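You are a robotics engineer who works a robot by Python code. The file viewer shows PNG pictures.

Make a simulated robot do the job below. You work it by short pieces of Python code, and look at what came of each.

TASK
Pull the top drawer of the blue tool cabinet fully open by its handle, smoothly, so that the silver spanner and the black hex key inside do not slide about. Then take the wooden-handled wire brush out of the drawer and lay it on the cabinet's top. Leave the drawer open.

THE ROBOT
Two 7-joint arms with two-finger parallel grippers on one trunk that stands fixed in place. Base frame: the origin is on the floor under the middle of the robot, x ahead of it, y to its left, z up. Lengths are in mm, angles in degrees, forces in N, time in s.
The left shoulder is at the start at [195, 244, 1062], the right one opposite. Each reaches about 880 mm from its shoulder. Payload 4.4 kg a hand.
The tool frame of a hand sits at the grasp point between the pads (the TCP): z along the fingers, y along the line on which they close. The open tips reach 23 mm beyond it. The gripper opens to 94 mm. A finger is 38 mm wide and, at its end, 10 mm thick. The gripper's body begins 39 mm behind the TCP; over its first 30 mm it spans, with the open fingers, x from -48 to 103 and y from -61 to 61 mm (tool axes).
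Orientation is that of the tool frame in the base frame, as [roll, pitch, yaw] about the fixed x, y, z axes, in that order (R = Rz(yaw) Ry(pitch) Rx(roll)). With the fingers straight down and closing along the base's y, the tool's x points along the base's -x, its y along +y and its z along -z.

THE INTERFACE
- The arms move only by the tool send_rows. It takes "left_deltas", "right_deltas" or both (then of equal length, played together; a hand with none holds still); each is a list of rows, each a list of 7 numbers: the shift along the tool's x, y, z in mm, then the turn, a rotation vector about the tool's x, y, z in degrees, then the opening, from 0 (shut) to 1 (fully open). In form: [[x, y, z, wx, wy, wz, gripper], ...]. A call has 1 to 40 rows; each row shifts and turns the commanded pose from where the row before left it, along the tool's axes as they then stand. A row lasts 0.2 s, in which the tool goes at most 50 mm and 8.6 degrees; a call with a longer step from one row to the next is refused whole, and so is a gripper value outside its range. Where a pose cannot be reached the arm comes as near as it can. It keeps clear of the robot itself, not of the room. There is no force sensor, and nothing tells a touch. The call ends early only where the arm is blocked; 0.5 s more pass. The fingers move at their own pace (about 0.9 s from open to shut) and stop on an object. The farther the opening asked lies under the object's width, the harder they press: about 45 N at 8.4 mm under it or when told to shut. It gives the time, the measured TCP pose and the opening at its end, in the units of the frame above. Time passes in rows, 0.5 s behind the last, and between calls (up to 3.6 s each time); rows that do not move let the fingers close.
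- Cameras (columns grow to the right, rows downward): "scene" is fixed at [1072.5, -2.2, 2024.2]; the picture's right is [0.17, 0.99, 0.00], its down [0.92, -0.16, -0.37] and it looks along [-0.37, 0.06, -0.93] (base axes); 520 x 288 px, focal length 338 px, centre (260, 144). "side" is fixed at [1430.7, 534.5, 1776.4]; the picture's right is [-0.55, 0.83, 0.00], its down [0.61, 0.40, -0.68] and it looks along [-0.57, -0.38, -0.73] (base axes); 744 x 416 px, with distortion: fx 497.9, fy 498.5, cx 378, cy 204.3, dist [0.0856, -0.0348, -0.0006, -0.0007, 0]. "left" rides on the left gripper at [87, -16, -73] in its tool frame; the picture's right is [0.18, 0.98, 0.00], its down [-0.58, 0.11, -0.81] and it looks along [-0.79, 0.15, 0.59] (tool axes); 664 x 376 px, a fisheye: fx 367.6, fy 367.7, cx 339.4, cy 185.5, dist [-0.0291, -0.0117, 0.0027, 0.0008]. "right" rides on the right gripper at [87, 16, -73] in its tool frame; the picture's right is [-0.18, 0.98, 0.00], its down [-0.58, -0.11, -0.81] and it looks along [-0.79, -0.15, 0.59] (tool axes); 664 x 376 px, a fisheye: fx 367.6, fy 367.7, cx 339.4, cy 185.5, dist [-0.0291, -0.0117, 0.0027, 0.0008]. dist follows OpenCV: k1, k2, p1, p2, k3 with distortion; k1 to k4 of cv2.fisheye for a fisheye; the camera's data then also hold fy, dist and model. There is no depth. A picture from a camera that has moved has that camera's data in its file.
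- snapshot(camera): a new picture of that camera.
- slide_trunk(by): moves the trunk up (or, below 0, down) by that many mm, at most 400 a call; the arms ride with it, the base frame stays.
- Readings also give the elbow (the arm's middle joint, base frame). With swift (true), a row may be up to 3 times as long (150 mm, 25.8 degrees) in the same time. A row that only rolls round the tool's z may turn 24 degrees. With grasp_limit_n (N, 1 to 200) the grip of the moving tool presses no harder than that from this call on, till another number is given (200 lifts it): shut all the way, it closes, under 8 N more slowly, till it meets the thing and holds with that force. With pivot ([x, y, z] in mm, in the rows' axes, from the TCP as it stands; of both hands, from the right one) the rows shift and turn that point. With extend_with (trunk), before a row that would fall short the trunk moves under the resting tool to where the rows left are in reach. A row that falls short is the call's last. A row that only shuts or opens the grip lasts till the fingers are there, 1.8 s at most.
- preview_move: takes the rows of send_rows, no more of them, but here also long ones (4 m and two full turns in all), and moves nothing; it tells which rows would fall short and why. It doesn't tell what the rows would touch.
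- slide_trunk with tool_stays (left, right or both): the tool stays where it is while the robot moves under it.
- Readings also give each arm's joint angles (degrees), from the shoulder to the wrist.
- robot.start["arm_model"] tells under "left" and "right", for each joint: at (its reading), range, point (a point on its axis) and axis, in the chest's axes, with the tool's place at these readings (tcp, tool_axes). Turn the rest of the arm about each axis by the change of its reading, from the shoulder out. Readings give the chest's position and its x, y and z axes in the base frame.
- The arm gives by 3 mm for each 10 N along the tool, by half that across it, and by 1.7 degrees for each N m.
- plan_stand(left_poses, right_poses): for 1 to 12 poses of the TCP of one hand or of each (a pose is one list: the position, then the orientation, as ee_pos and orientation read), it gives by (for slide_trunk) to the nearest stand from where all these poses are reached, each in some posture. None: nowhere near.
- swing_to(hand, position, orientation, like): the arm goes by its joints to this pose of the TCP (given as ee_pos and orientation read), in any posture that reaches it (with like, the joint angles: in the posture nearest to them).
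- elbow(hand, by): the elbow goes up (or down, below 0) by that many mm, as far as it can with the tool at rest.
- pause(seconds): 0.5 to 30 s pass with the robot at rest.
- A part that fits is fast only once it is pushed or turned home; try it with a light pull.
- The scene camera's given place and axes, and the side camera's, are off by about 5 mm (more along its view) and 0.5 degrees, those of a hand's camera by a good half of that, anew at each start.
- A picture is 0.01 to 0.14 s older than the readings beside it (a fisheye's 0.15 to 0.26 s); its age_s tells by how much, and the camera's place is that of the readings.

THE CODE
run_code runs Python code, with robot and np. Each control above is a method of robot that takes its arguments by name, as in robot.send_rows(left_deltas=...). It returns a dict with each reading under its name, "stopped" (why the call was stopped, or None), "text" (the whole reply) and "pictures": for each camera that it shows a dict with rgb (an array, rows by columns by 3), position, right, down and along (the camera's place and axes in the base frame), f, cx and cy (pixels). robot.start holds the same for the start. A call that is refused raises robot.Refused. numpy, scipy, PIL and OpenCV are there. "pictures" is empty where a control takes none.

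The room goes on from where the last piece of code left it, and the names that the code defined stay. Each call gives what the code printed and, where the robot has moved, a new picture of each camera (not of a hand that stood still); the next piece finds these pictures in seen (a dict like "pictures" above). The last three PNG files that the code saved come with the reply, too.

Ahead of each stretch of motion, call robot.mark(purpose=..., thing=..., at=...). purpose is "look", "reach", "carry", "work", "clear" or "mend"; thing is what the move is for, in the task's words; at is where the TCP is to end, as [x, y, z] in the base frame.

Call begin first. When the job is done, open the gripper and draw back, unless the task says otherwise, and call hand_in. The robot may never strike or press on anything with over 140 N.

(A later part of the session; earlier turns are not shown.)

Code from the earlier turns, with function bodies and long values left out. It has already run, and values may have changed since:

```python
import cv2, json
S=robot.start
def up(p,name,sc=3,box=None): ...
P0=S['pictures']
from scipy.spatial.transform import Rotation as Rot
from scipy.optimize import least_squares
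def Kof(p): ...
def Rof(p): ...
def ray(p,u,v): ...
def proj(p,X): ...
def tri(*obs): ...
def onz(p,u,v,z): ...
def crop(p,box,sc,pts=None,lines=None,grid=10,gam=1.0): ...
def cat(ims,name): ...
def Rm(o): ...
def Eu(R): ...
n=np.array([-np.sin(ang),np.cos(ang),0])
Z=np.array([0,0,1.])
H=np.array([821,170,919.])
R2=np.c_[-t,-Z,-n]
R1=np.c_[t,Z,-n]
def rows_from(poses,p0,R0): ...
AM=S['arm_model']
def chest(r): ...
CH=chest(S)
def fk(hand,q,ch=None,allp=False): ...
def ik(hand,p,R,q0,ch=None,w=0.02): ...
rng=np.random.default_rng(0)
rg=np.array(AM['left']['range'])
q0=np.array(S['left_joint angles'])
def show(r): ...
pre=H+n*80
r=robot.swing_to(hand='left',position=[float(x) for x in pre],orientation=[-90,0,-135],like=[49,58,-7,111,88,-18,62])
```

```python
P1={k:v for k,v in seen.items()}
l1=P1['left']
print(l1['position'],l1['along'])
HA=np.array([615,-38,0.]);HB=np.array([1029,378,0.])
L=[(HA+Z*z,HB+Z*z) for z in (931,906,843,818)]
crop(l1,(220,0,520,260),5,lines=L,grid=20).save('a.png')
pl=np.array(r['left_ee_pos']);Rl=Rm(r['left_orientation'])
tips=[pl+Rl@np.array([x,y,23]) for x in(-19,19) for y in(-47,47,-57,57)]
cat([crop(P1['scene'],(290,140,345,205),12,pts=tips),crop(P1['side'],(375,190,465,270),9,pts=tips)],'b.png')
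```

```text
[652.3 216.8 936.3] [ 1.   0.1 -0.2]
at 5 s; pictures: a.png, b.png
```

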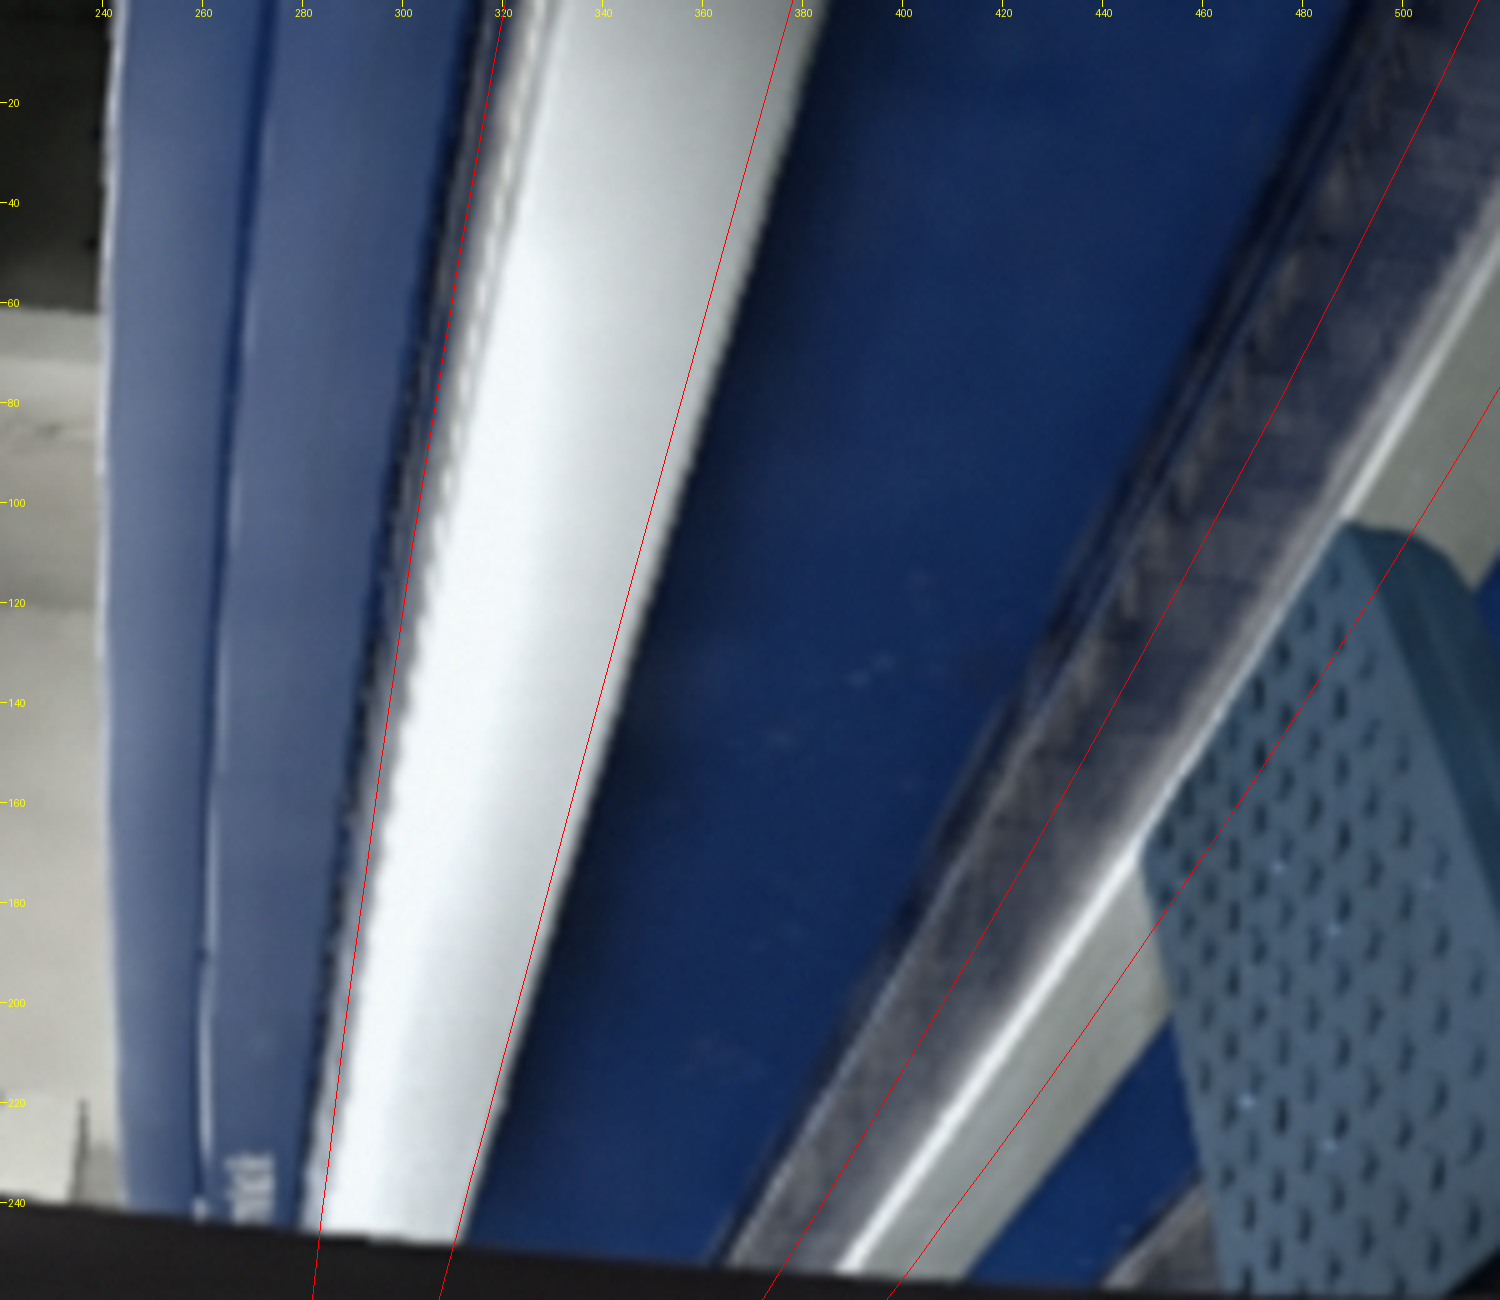

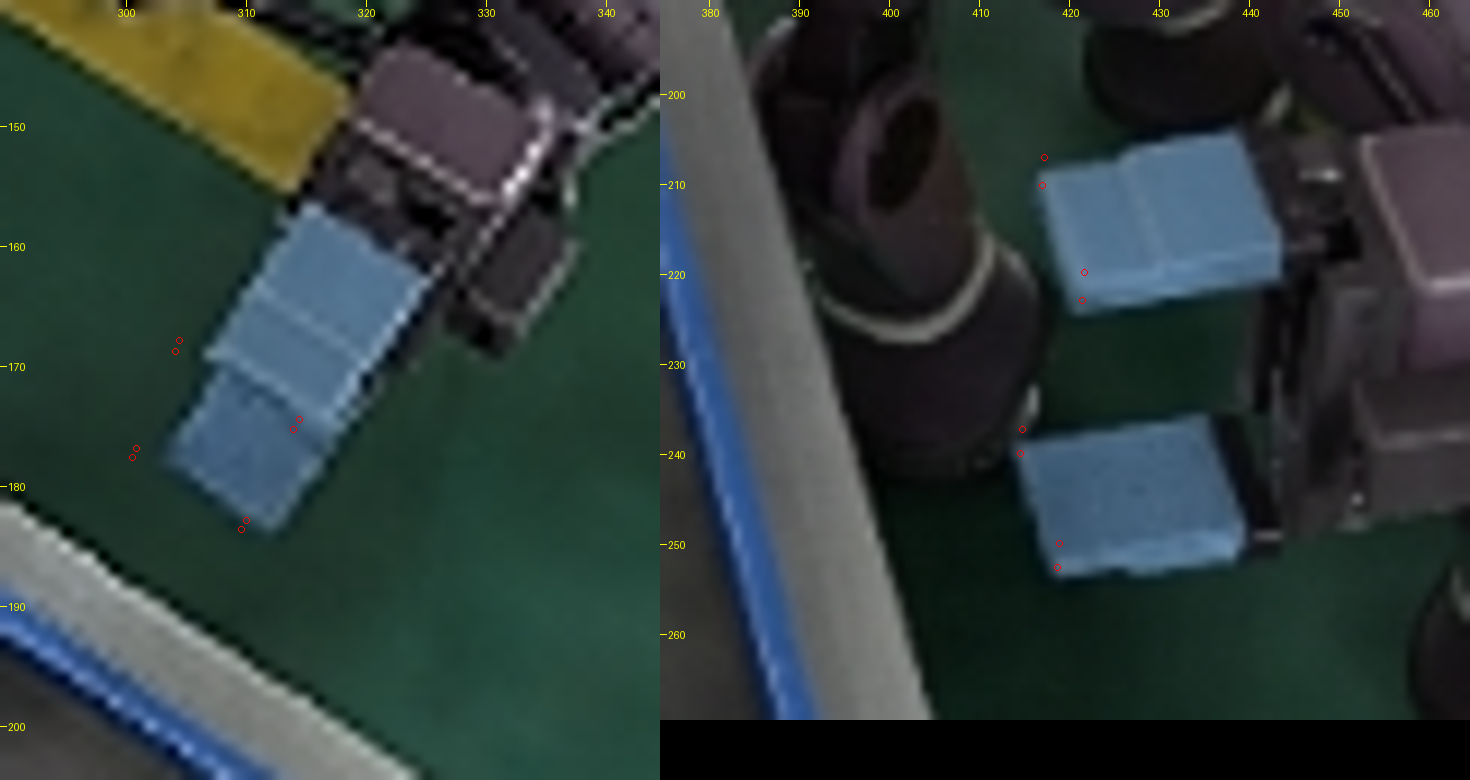

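```python
def fixcam(p,name):
    p=dict(p)
    if name=='scene': p['cx']=p['cx']+2.4;p['cy']=p['cy']+0.6
    if name=='side': p['cx']=p['cx']-0.4;p['cy']=p['cy']+1.2
    return p
sc,sd=fixcam(P0['scene'],'scene'),fixcam(P0['side'],'side')
np.set_printoptions(precision=2)
A=tri((sc,231.3,141.8),(sd,370.5,149.3));B=tri((sc,379.7,241.3),(sd,429,352.5));print(A,B)
print(n@A[0],n@B[0],np.degrees(np.arctan2(*(B[0]-A[0])[[1,0]])))
for z in (925,928,931):
    a,b,c,d=onz(sc,231.3,141.8,z),onz(sc,379.7,241.3,z),onz(sd,370.5,149.3,z),onz(sd,429,352.5,z)
    print(z,[round(n@x,1) for x in (a,b,c,d)])
CA=tri((sc,213.2,137),(sd,353.3,126.5));CB=tri((sc,393,259),(sd,418.3,372));CC=tri((sc,120,252.5),(sd,168.5,148));print(CA,CB,CC)
def onplane(p,u,v,nn,dd):
    o,d=ray(p,u,v);return o+d*(dd-nn@o)/(nn@d)
for dd in(-458,-462,-466):
    print(dd,[onplane(l1,u,v,n,dd)[2].round(1) for u,v in((385,0),(353,110),(313,245),(328,0),(306,110),(283,245),(488,103),(389,252))])
print(n@pl, n@H)
```

```text
(array([611.2, -34.1, 925.2]), [0.6, 0.6]) (array([1025.1,  376.3,  934.3]), [0.3, 0.3])
-456.29600589967913 -458.77087963383184 44.756722039092566
925 [np.float64(-456.8), np.float64(-455.9), np.float64(-455.7), np.float64(-457.1)]
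928 [np.float64(-457.6), np.float64(-456.8), np.float64(-456.3), np.float64(-457.7)]
931 [np.float64(-458.5), np.float64(-457.6), np.float64(-456.8), np.float64(-458.4)]
(array([603.3, -91.5, 970. ]), [0.6, 0.6]) (array([1082.8,  386.2,  972.4]), [1.2, 1.2]) (array([ 930. , -405.1,  978.3]), [1.2, 1.2])
-458 [np.float64(903.6), np.float64(903.6), np.float64(904.9), np.float64(927.9), np.float64(928.9), np.float64(931.6), np.float64(830.0), np.float64(832.9)]
-462 [np.float64(902.7), np.float64(902.7), np.float64(904.1), np.float64(927.7), np.float64(928.7), np.float64(931.5), np.float64(827.2), np.float64(830.1)]
-466 [np.float64(901.9), np.float64(901.8), np.float64(903.2), np.float64(927.4), np.float64(928.5), np.float64(931.4), np.float64(824.4), np.float64(827.4)]
-380.9891337033118 -460.32651455244235
at 5 s; pictures: none, as the robot has not moved
```

```python
ang=np.radians(44.85)
t=np.array([np.cos(ang),np.sin(ang),0]); n=np.array([-np.sin(ang),np.cos(ang),0])
Rg=np.c_[-t,-Z,-n]
lipA=np.array([612.5,-37,0]);print(n@lipA)
G=np.array([821,170,916.3]);G=G+n*((n@lipA)-5-n@G);print(G,n@G)
cmdL=(pre.copy(),Rm([-90,0,-135]))
def move(hand,poses,**kw):
    global cmdL,cmdR,r
    p0,R0=cmdL if hand=='left' else cmdR
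    rows=rows_from(poses,p0,R0)
    r=robot.send_rows(**{hand+'_deltas':rows},**kw)
    if hand=='left': cmdL=(np.array(poses[-1][0],float),poses[-1][1])
    else: cmdR=(np.array(poses[-1][0],float),poses[-1][1])
    print('stopped',r['stopped'],'t',r['clock'],r[hand+'_ee_pos'],r[hand+'_orientation'],r[hand+'_gripper_width'],'err',np.array(r[hand+'_ee_pos'])-poses[-1][0],r[hand+'_joint angles'],r[hand+'_elbow'])
    return r
fr=[.12,.35,.6,.8,.93,1]
poses=[(pre+(G-pre)*a,Rg,0.55) for a in fr]
r=move('left',poses);print(r['text'])
```

```text
-458.19891541472947
[824.32 166.66 916.3 ] -463.1989154147295
stopped None t 6.9 [824.4, 167.8, 917.0] [-90.0, 0.1, -135.1] 51.5 err [0.08 1.14 0.7 ] [65.1, 55.9, -23.7, 101.4, 78.0, -13.0, 72.0] [435.1, 485.5, 858.6]
clock: 6.9
left_ee_pos: [824.4, 167.8, 917.0]
left_orientation: [-90.0, 0.1, -135.1]
left_gripper_width: 51.5
left_joint angles: [65.1, 55.9, -23.7, 101.4, 78.0, -13.0, 72.0]
left_elbow: [435.1, 485.5, 858.6]
right_ee_pos: [458.1, 37.3, 1178.6]
right_orientation: [180.0, 0.1, 179.9]
right_gripper_width: 93.9
right_joint angles: [137.9, 34.7, -43.2, 115.2, -59.8, 115.1, -58.1]
right_elbow: [593.4, -234.1, 1178.6]
left joints allow a turn about the tool's z of: [360.0, -130.0]
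trunk travel left (down, up): [-75.0, 313.0]
chest position: [185.3, 0.1, 1066.0]
chest axes: [[0.8015, 0.0, -0.598], [0.0, 1.0, 0.0001], [0.598, 0.0, 0.8015]]
at 7 s; pictures: scene, left, side
```

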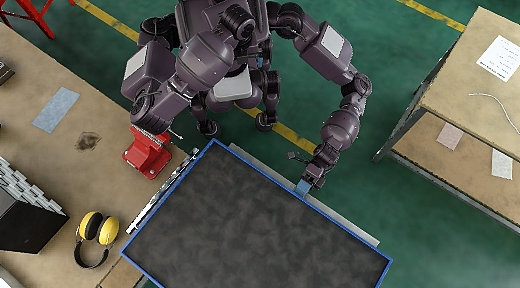

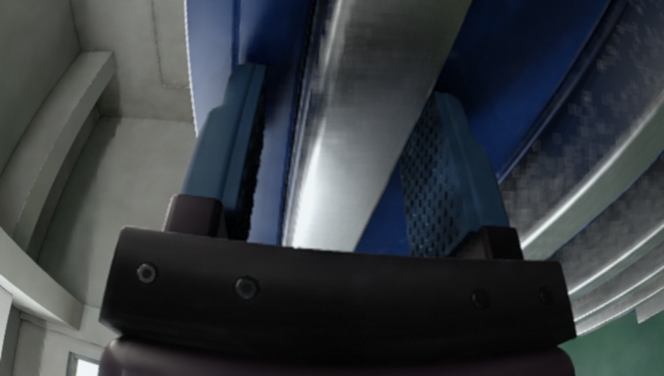

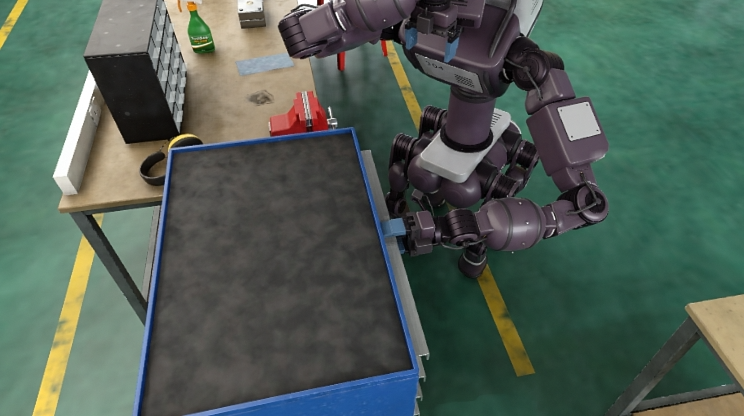

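```python
P2=dict(seen);l2=P2['left']
up(l2,'a.png',2.4)
im=np.asarray(l2['rgb']).astype(int).sum(2)
for v in (0,40,80,120,200,240):
    row=im[v];
    g=np.diff(cv2.GaussianBlur(row.astype(float)[None],(0,0),1)[0])
    u=345+np.argmin(g[345:480])+.5
    print(v,u,[onplane(l2,u,v,n,dd)[2].round(1) for dd in(-454,-458,-462,-466)])
im=np.asarray(l1['rgb']).astype(int).sum(2)
for v in (0,40,80,120,200,240):
    row=im[v];
    g=np.diff(cv2.GaussianBlur(row.astype(float)[None],(0,0),1)[0])
    u=300+np.argmin(g[300:400])+.5
    print(v,u,[onplane(l1,u,v,n,dd)[2].round(1) for dd in(-454,-458,-462,-466)])
cat([crop(P2['scene'],(280,160,335,215),12),crop(P2['side'],(365,200,435,270),10)],'b.png')
```

```text
0 471.5 [np.float64(903.2), np.float64(901.4), np.float64(899.5), np.float64(897.7)]
40 345.5 [np.float64(924.8), np.float64(924.3), np.float64(923.7), np.float64(923.2)]
80 436.5 [np.float64(903.2), np.float64(901.3), np.float64(899.5), np.float64(897.6)]
120 417.5 [np.float64(903.4), np.float64(901.5), np.float64(899.7), np.float64(897.8)]
200 377.5 [np.float64(903.9), np.float64(902.1), np.float64(900.3), np.float64(898.5)]
240 357.5 [np.float64(904.1), np.float64(902.3), np.float64(900.5), np.float64(898.7)]
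0 384.5 [np.float64(904.3), np.float64(903.4), np.float64(902.6), np.float64(901.7)]
40 372.5 [np.float64(904.4), np.float64(903.6), np.float64(902.7), np.float64(901.8)]
80 360.5 [np.float64(904.6), np.float64(903.8), np.float64(902.9), np.float64(902.0)]
120 348.5 [np.float64(904.9), np.float64(904.1), np.float64(903.2), np.float64(902.4)]
200 325.5 [np.float64(905.2), np.float64(904.4), np.float64(903.5), np.float64(902.7)]
240 313.5 [np.float64(906.0), np.float64(905.2), np.float64(904.3), np.float64(903.5)]
at 7 s; pictures: a.png, b.png
```

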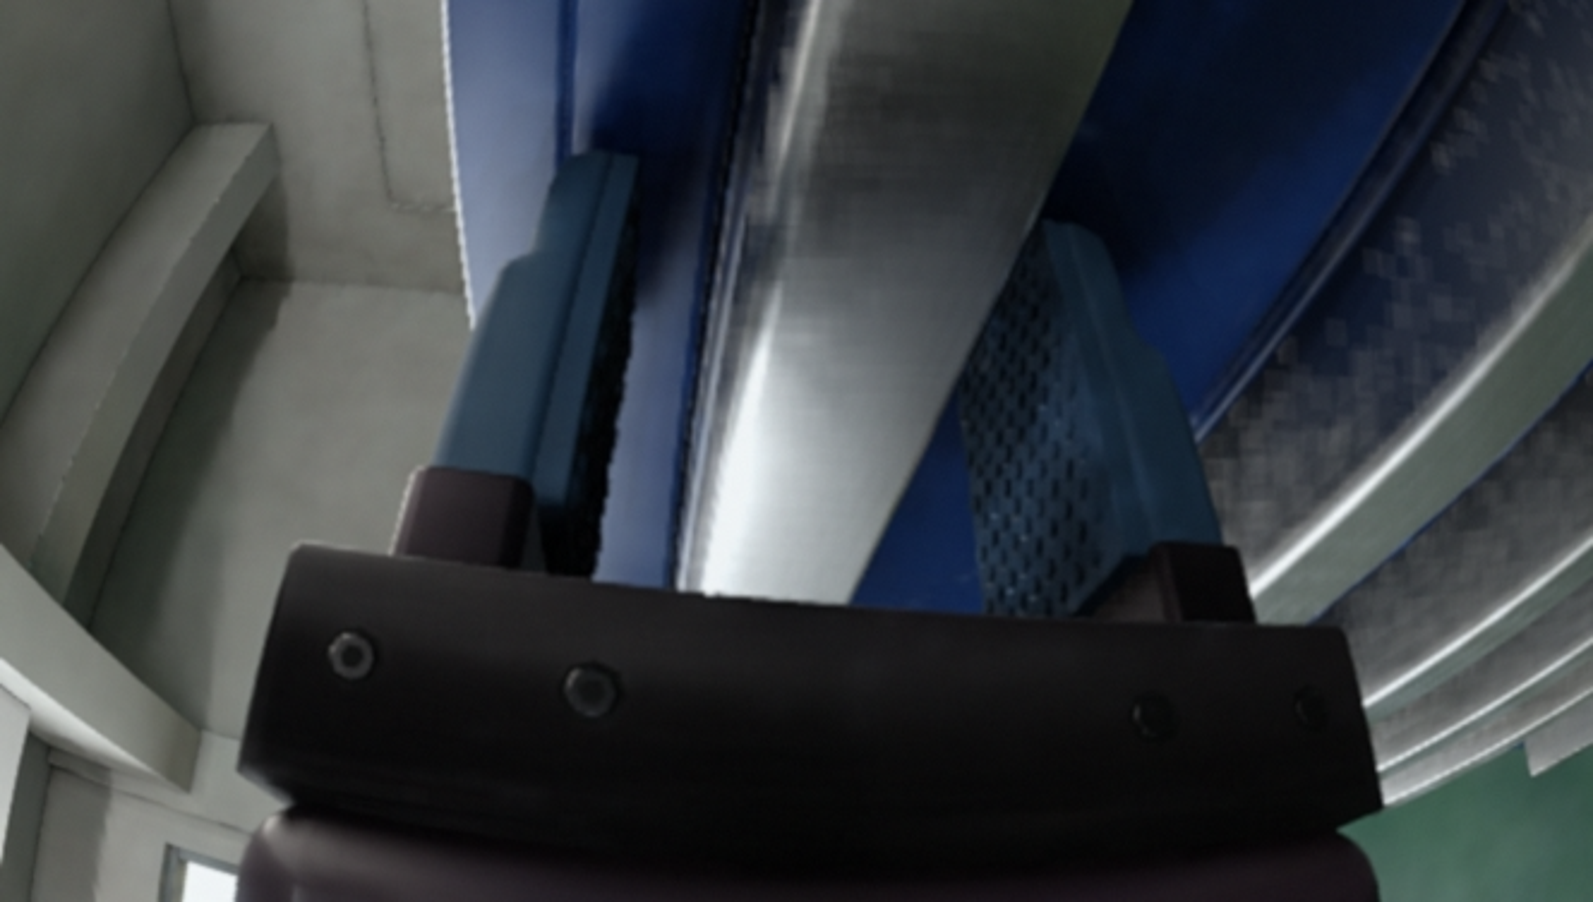

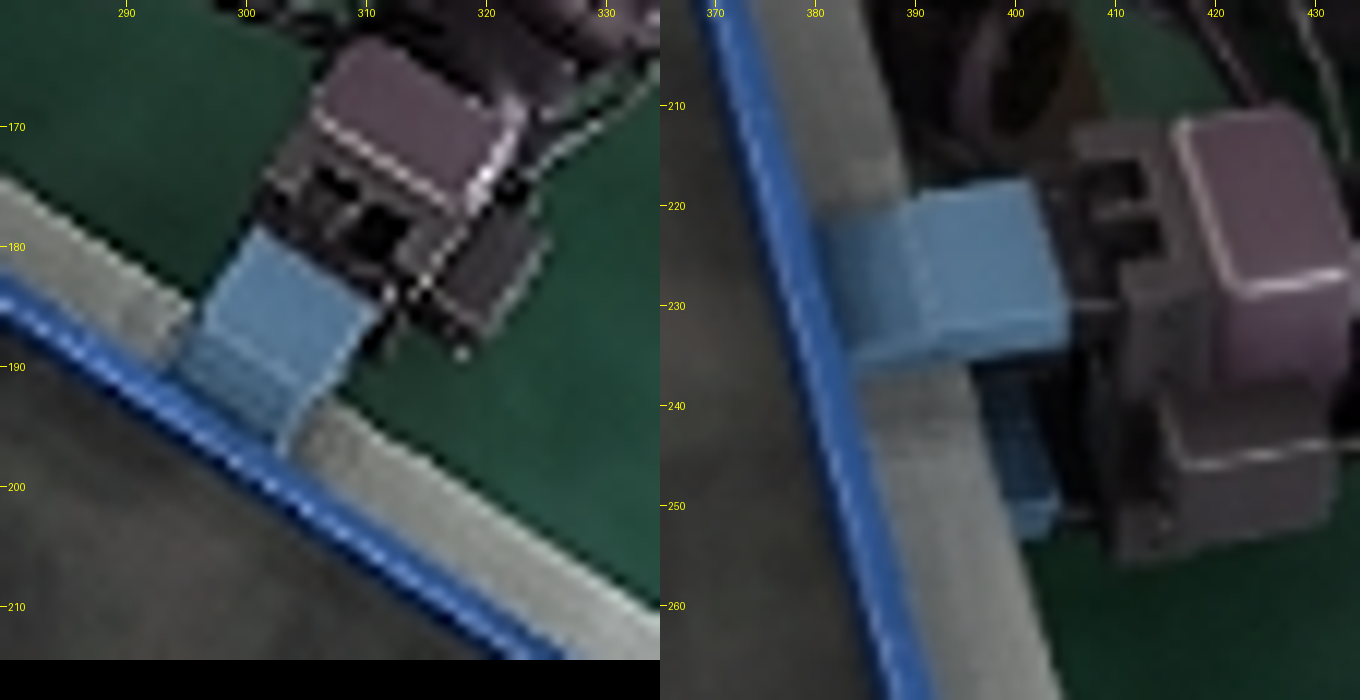

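```python
r=move('left',[(G,Rg,0.0)])
e0=np.array(r['left_ee_pos'])-G
robot.mark(purpose='work',thing='top drawer, by its handle',at=[float(x) for x in G+n*350])
s=0.
def pull(steps):
    global s
    ss=s+np.cumsum(steps); 
    r=move('left',[(G+n*x,Rg,0.0) for x in ss]); s=float(ss[-1])
    e=np.array(r['left_ee_pos'])-(G+n*s)
    print('s',s,'err n,t,z',(e@n).round(1),(e@t).round(1),e[2].round(1))
    return e
if 15<r['left_gripper_width']<32:
    pull([1,2,3,4,5,5,4,3,2,1])
```

```text
stopped None t 8.1 [824.4, 168.0, 916.5] [-89.8, 0.1, -135.2] 23.7 err [0.08 1.34 0.2 ] [65.0, 56.0, -23.8, 101.3, 78.5, -12.8, 71.5] [435.1, 485.5, 858.6]
stopped None t 10.4 [806.4, 186.1, 917.2] [-89.8, 0.0, -135.0] 23.7 err [ 3.24 -1.83  0.9 ] [61.3, 59.2, -22.2, 104.7, 81.1, -11.3, 70.5] [414.1, 507.3, 867.1]
s 30.0 err n,t,z -3.6 1.0 0.9
at 10 s; pictures: scene, left, side
```

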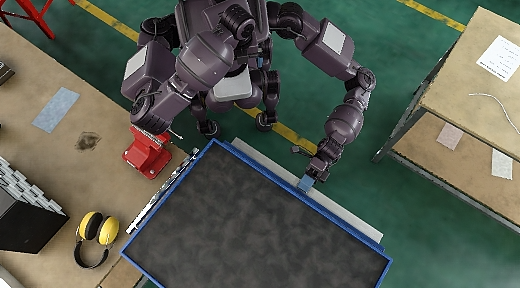

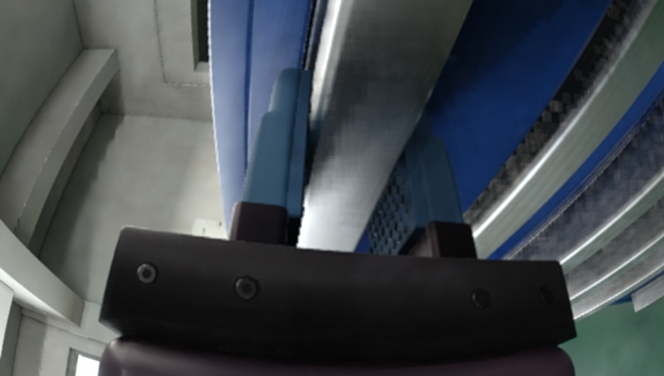

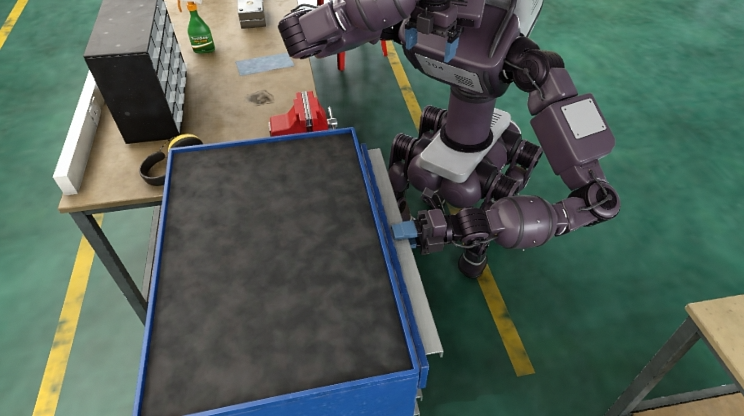

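```python
steps=[2,5,8,11,14,15,15,15,15,15,15,15,15,13,11,9,7,5,3,2]
print(sum(steps))
ss=s+np.cumsum(steps)
pv=robot.preview_move(left_deltas=rows_from([(G+n*x,Rg,0.0) for x in list(ss)+[300,350,400,440]],*cmdL));print(pv['text'])
if 'would fall short' not in pv['text']:
    pull(steps)
```

```text
210
every row is in reach
stopped None t 14.6 [655.8, 335.5, 915.6] [-89.8, 0.0, -135.2] 23.7 err [ 0.74 -1.31 -0.7 ] [23.1, 55.3, 18.1, 120.4, 114.0, -29.2, 37.4] [218.4, 547.8, 828.7]
s 240.0 err n,t,z -1.5 -0.4 -0.7
at 15 s; pictures: scene, left, side
```

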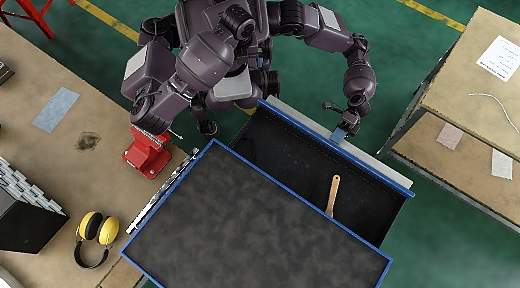

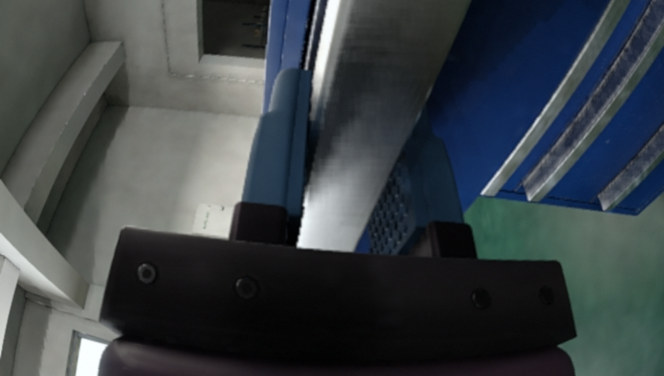

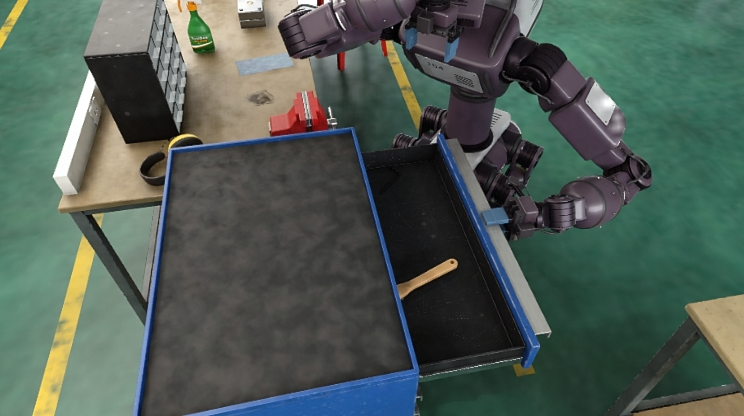

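```python
P3=dict(seen)
print('table corner',tri((sc,420,104),(sd,686,306)))
for s_ in (300,400): print(s_,'drawer far corner',B[0]+n*s_+t*30)
crop(P3['side'],(350,120,570,400),4,gam=.55,grid=20).save('a.png')
crop(P3['scene'],(215,80,425,260),6,gam=.55,grid=20).save('b.png')
rs=robot.snapshot(camera='right');P3['right']=rs['pictures']['right']
crop(P3['right'],(0,0,664,376),2,gam=.6,grid=50).save('c.png')
```

```text
table corner (array([501.7, 774.9, 751.9]), [0.2, 0.2])
300 drawer far corner [834.79 610.14 934.3 ]
400 drawer far corner [764.27 681.04 934.3 ]
at 15 s; pictures: a.png, b.png, c.png
```

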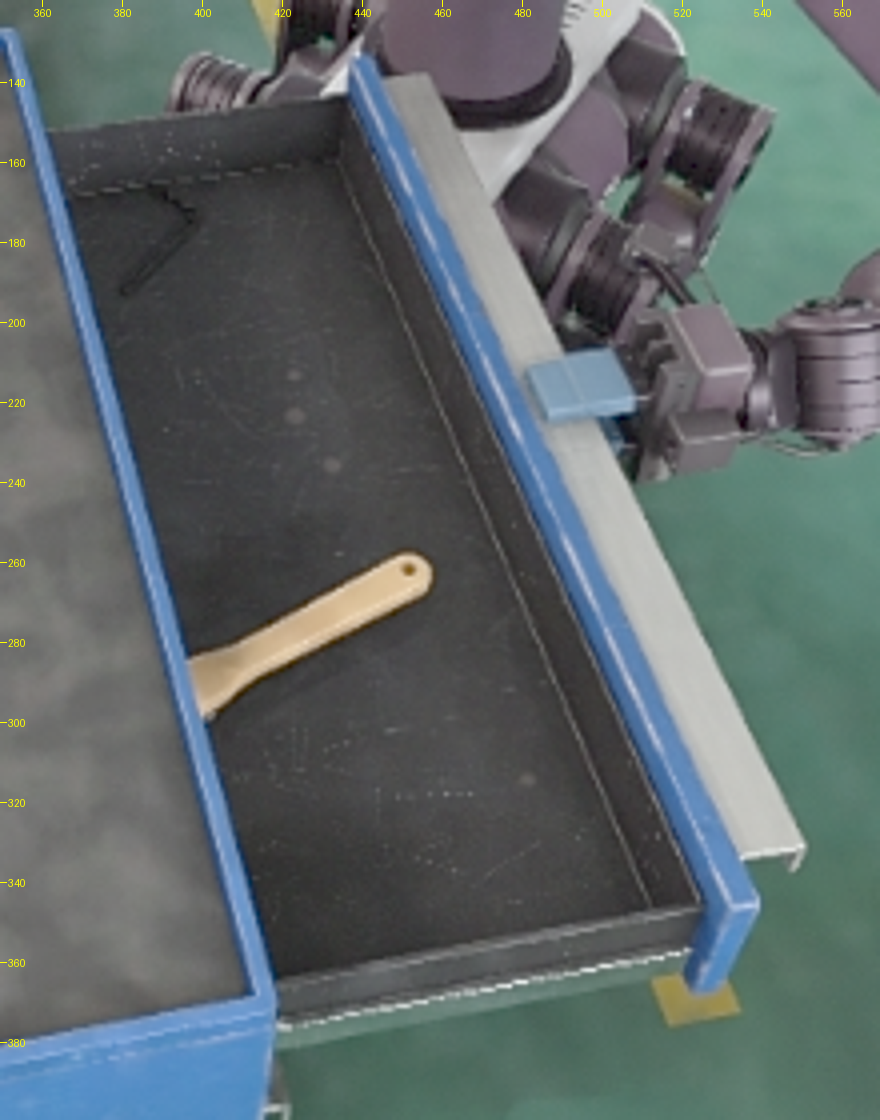

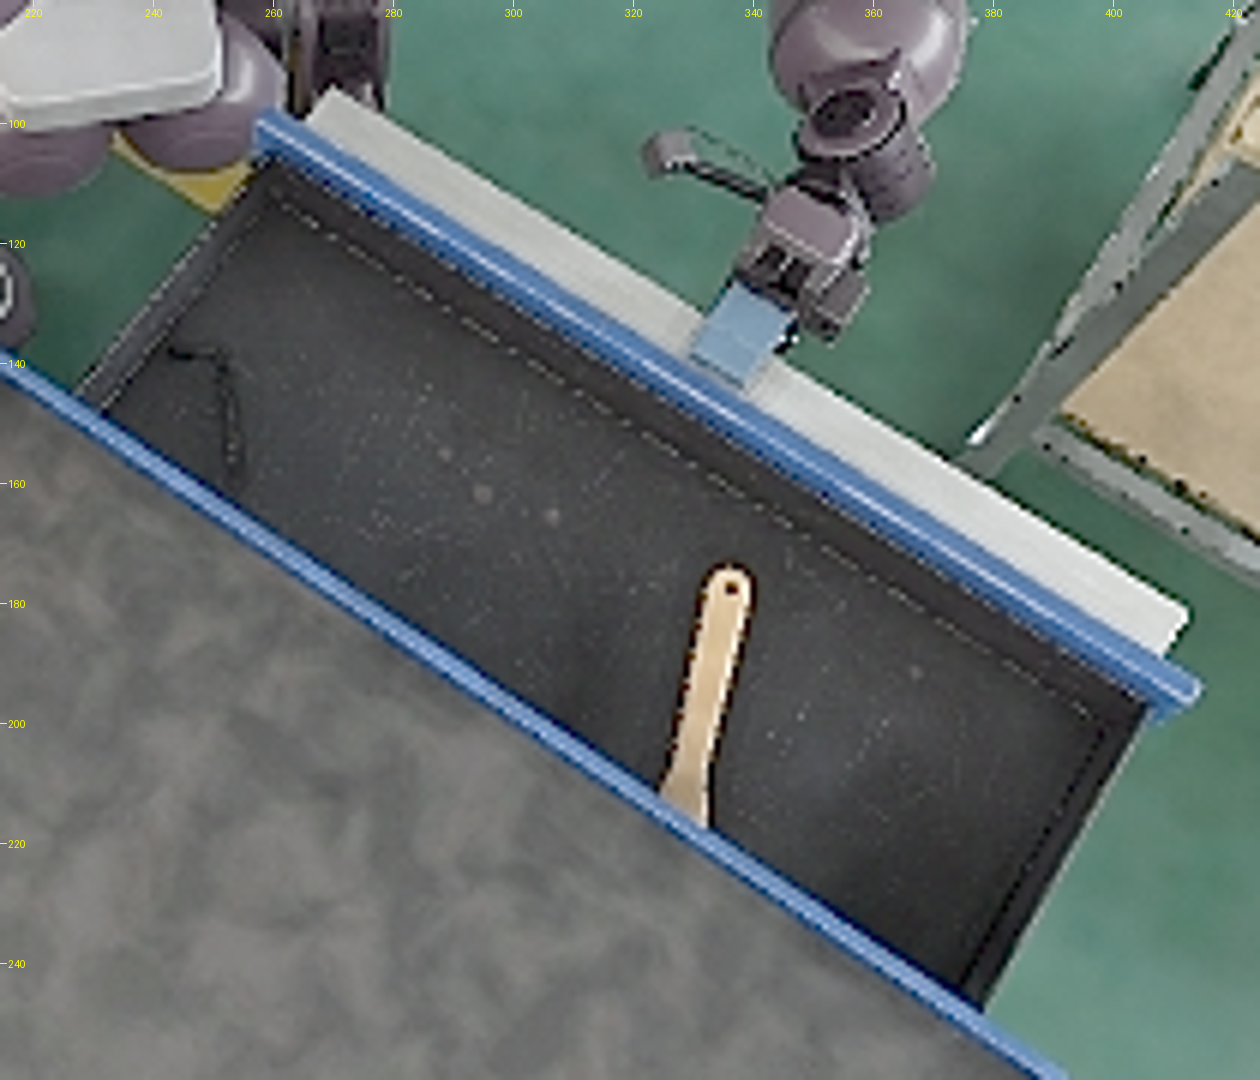

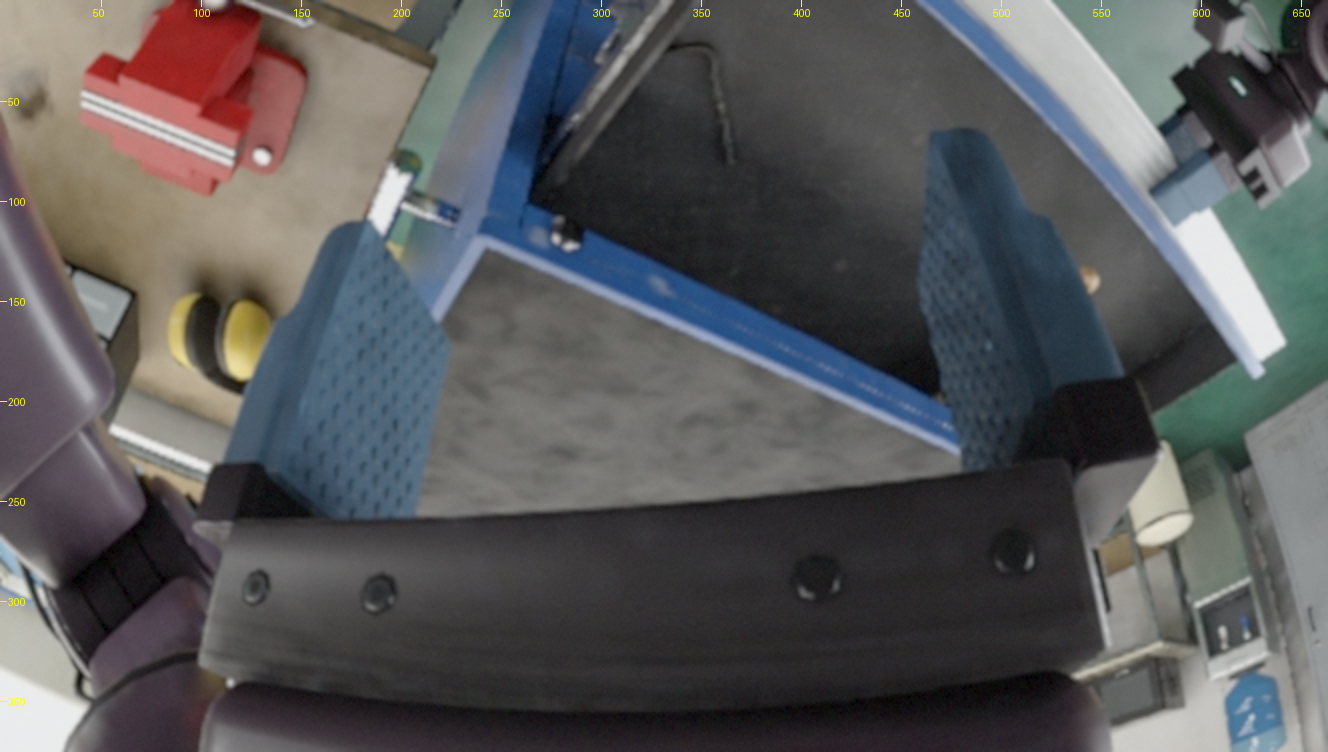

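```python
e=pull([3,6,9,10,10,8,6,3])
log=[(s,e@n)]
while e@n>-5 and s<425:
    e=pull([4,7,7,4]);log.append((s,e@n))
print(log)
```

```text
stopped None t 16.5 [617.1, 374.6, 915.7] [-89.8, 0.0, -135.2] 23.7 err [ 0.83 -1.2  -0.6 ] [16.0, 50.9, 27.7, 121.6, 119.3, -36.8, 32.5] [172.6, 540.7, 820.4]
s 295.0 err n,t,z -1.4 -0.3 -0.6
stopped None t 17.7 [602.0, 391.7, 915.4] [-89.8, 0.0, -135.2] 23.7 err [ 1.24  0.3  -0.9 ] [13.2, 49.7, 31.1, 121.6, 122.3, -39.4, 30.1] [152.3, 533.7, 821.7]
s 317.0 err n,t,z -0.7 1.1 -0.9
stopped None t 18.8 [585.2, 407.5, 916.9] [-89.8, 0.0, -135.2] 23.7 err [-0.04  0.5   0.6 ] [11.0, 48.0, 34.4, 121.6, 124.2, -42.6, 28.6] [139.3, 532.5, 815.3]
s 339.0 err n,t,z 0.4 0.3 0.6
stopped None t 20.0 [571.3, 422.0, 916.7] [-89.7, 0.0, -135.2] 23.7 err [ 1.58 -0.59  0.4 ] [9.1, 46.4, 37.4, 121.1, 126.1, -45.8, 27.2] [122.6, 527.4, 818.8]
s 361.0 err n,t,z -1.5 0.7 0.4
stopped None t 21.1 [558.8, 432.4, 916.5] [-89.7, 0.0, -135.2] 23.7 err [ 4.59 -5.79  0.2 ] [7.7, 45.2, 39.9, 120.9, 127.6, -48.2, 26.2] [110.2, 522.2, 816.0]
s 383.0 err n,t,z -7.3 -0.8 0.2
[(295.0, np.float64(-1.4380572363171118)), (317.0, np.float64(-0.6655945114254465)), (339.0, np.float64(0.3841563593259478)), (361.0, np.float64(-1.5329691548262665)), (383.0, np.float64(-7.344166875416038))]
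at 21 s; pictures: scene, left, side
```

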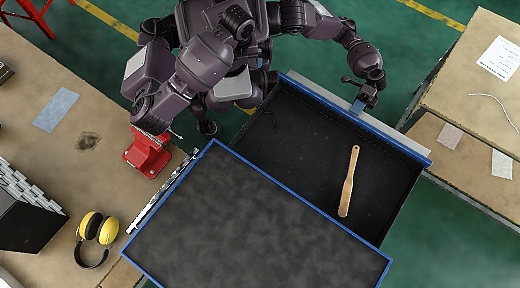

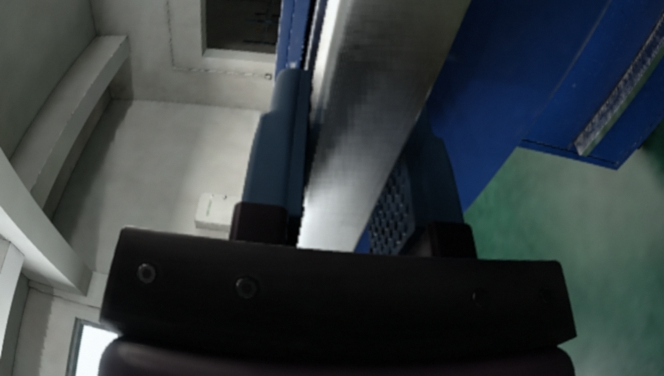

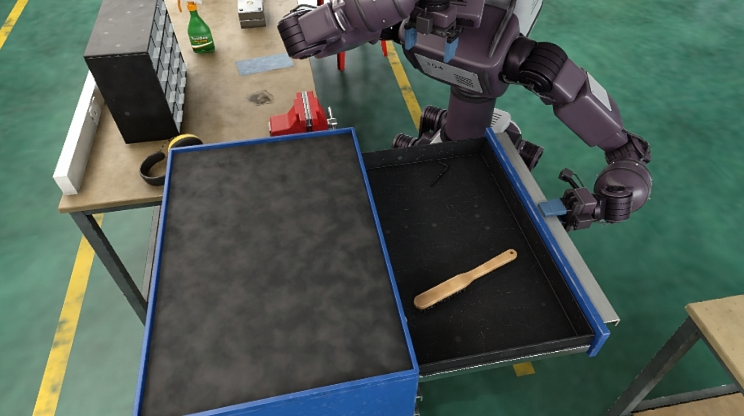

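```python
P4=dict(seen)
rs=robot.snapshot(camera='right');P4['right']=rs['pictures']['right']
crop(P4['side'],(350,110,630,400),4,gam=.55,grid=20).save('a.png')
crop(P4['scene'],(215,60,445,260),6,gam=.55,grid=20).save('b.png')
crop(P4['right'],(230,0,664,260),3,gam=.55,grid=50).save('c.png')
```

```text
at 21 s; pictures: a.png, b.png, c.png
```

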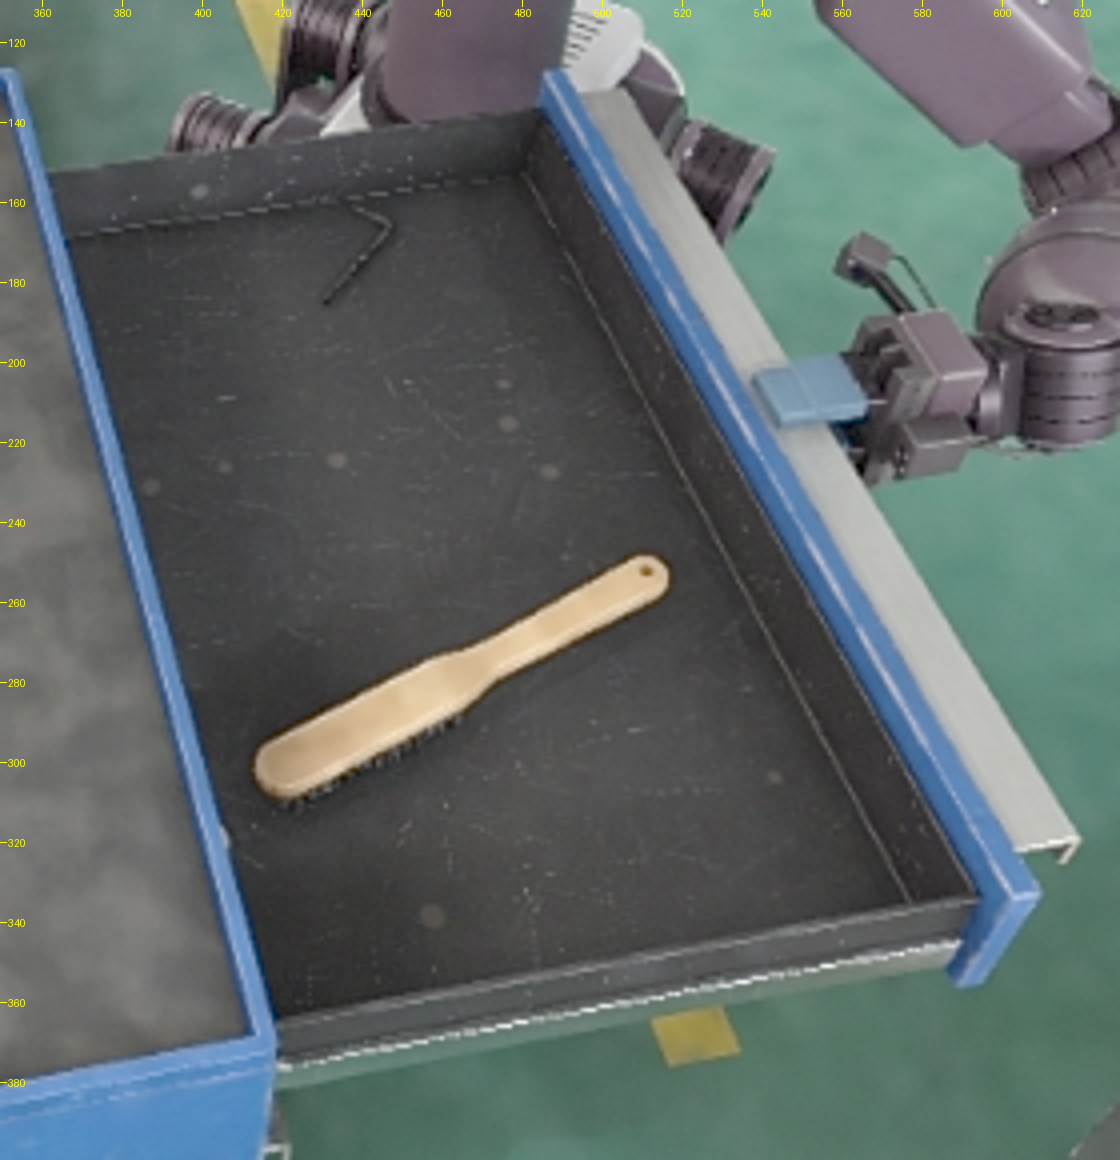

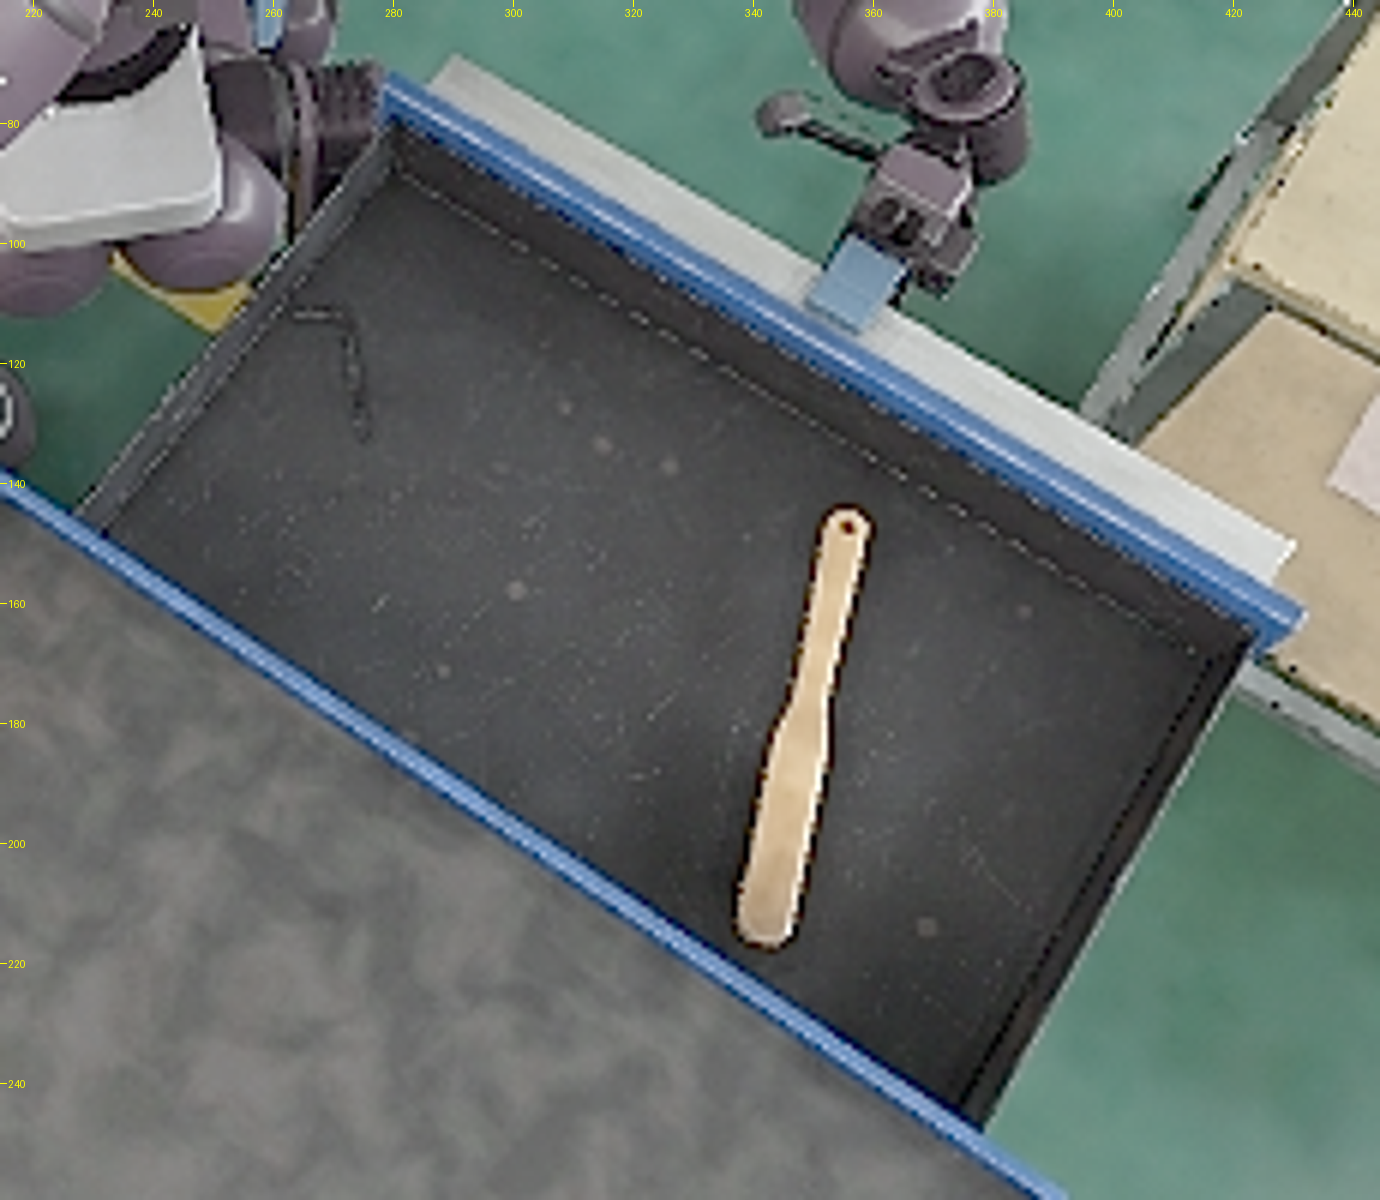

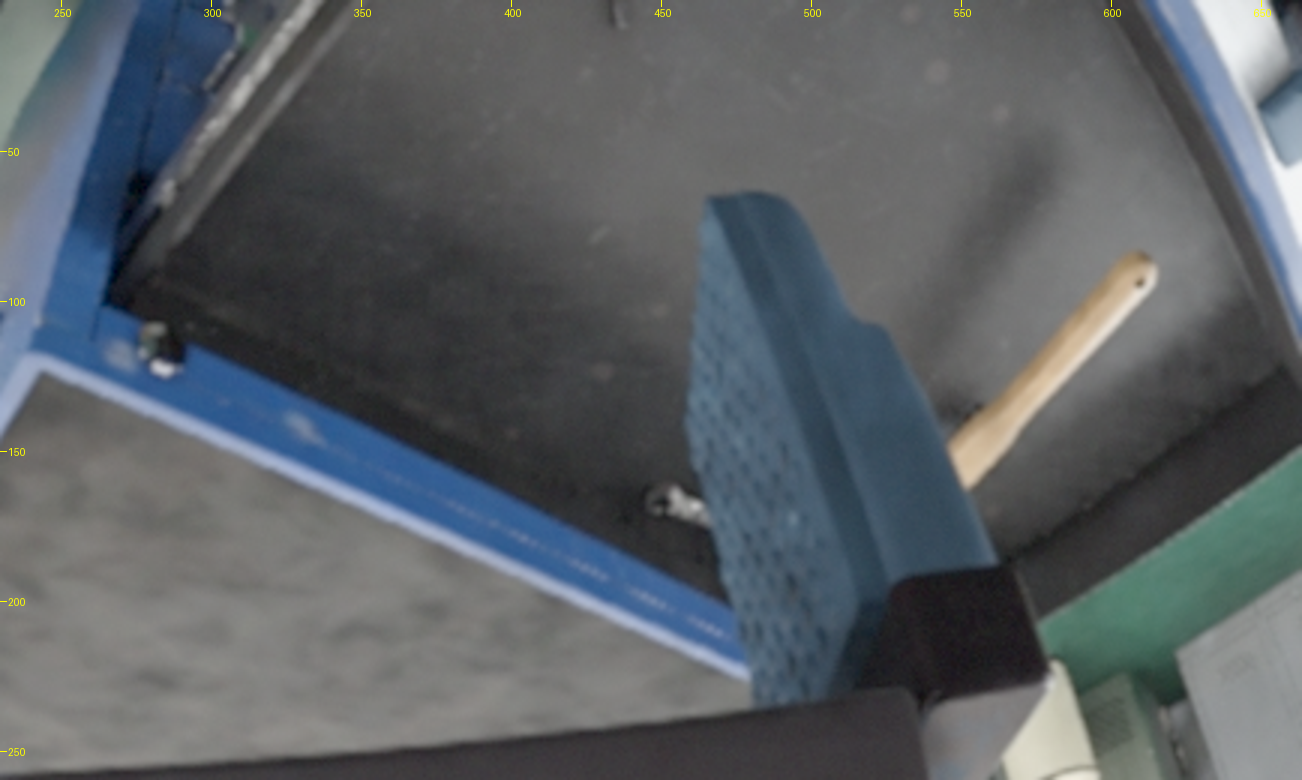

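```python
b4=np.array(r['left_ee_pos'])
e=pull([1.5,2,1.5]);print('moved',(np.array(r['left_ee_pos'])-b4)@n)
```

```text
stopped None t 21.8 [558.8, 432.4, 916.5] [-89.7, 0.0, -135.2] 23.7 err [ 8.12 -9.34  0.2 ] [7.6, 45.1, 40.0, 120.9, 127.7, -48.3, 26.1] [111.5, 524.0, 818.1]
s 388.0 err n,t,z -12.3 -0.8 0.2
moved 0.0
at 22 s; pictures: scene, side
```

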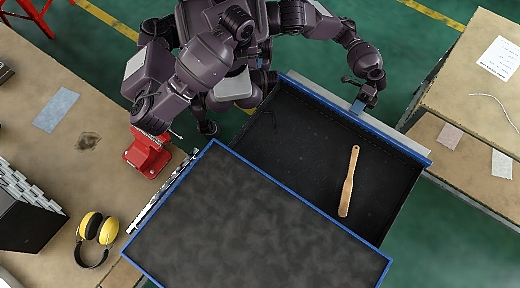

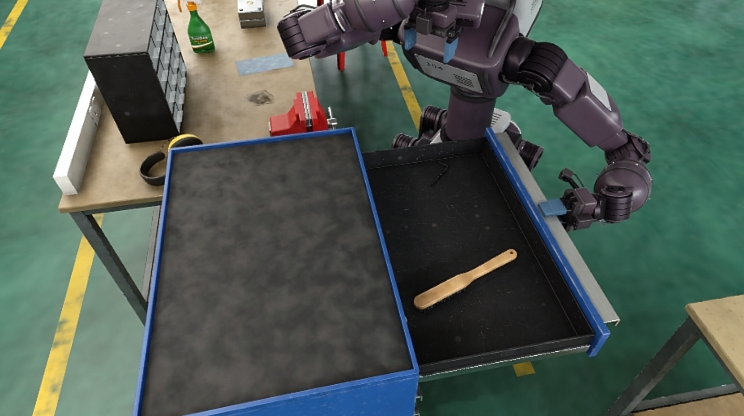

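```python
sc4,sd4=fixcam(P4['scene'],'scene'),fixcam(P4['side'],'side')
cat([crop(P4['scene'],(325,135,375,225),10,gam=.7),crop(P4['side'],(405,235,525,325),9,gam=.7)],'a.png')
hole=tri((sc4,355.5,147),(sd4,511,252));print('hole',hole, tri((sc4,355.5,147),(sd4,511,252),(P4['right'],609,93.5)))
print('head end',tri((sc4,341.7,217),(sd4,414,303)))
print('spots',tri((sc4,300.5,157.7),(sd4,433.3,224.2)),tri((sc4,369,213.7),(sd4,457.3,338.3)),tri((sc4,326,137),(sd4,486.7,227.2)),tri((sc4,314.8,133.5),(sd4,476.5,215.2)))
print('front top corner',tri((sc4,432.3,162),(sd4,609,333)))
sc3,sd3=fixcam(P3['scene'],'scene'),fixcam(P3['side'],'side')
h3=tri((sc3,336.2,177.2),(sd3,451.3,261.7));print(h3,(hole[0]-h3[0])@n,(hole[0]-h3[0])@t)
k3=onz(sd3,380,192.7,855);k4=onz(sd4,430.7,185,855);print('hex',k3,k4,(k4-k3)@n,(k4-k3)@t)
```

```text
hole (array([693. , 401.7, 890.6]), [0.9, 0.9]) (array([695.9, 400.1, 894. ]), [2.6, 1.6, 3.0])
head end (array([927. , 289.6, 891.2]), [0.5, 0.5])
spots (array([687.5, 204.7, 853.7]), [0.9, 0.9]) (array([927.6, 394.1, 854.6]), [1.1, 1.1]) (array([622.3, 316.8, 851.9]), [1.1, 1.1]) (array([600.9, 278.7, 852. ]), [0.6, 0.6])
front top corner (array([803.4, 630.7, 931.4]), [0.4, 0.4])
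(array([791.5, 304.7, 892.1]), [1.2, 1.2]) 138.23612518470438 -1.4225659628792597
hex [671.6  36.6 855. ] [573.9 132.1 855. ] 136.60848932199394 -1.9132812555070986
at 22 s; pictures: a.png
```

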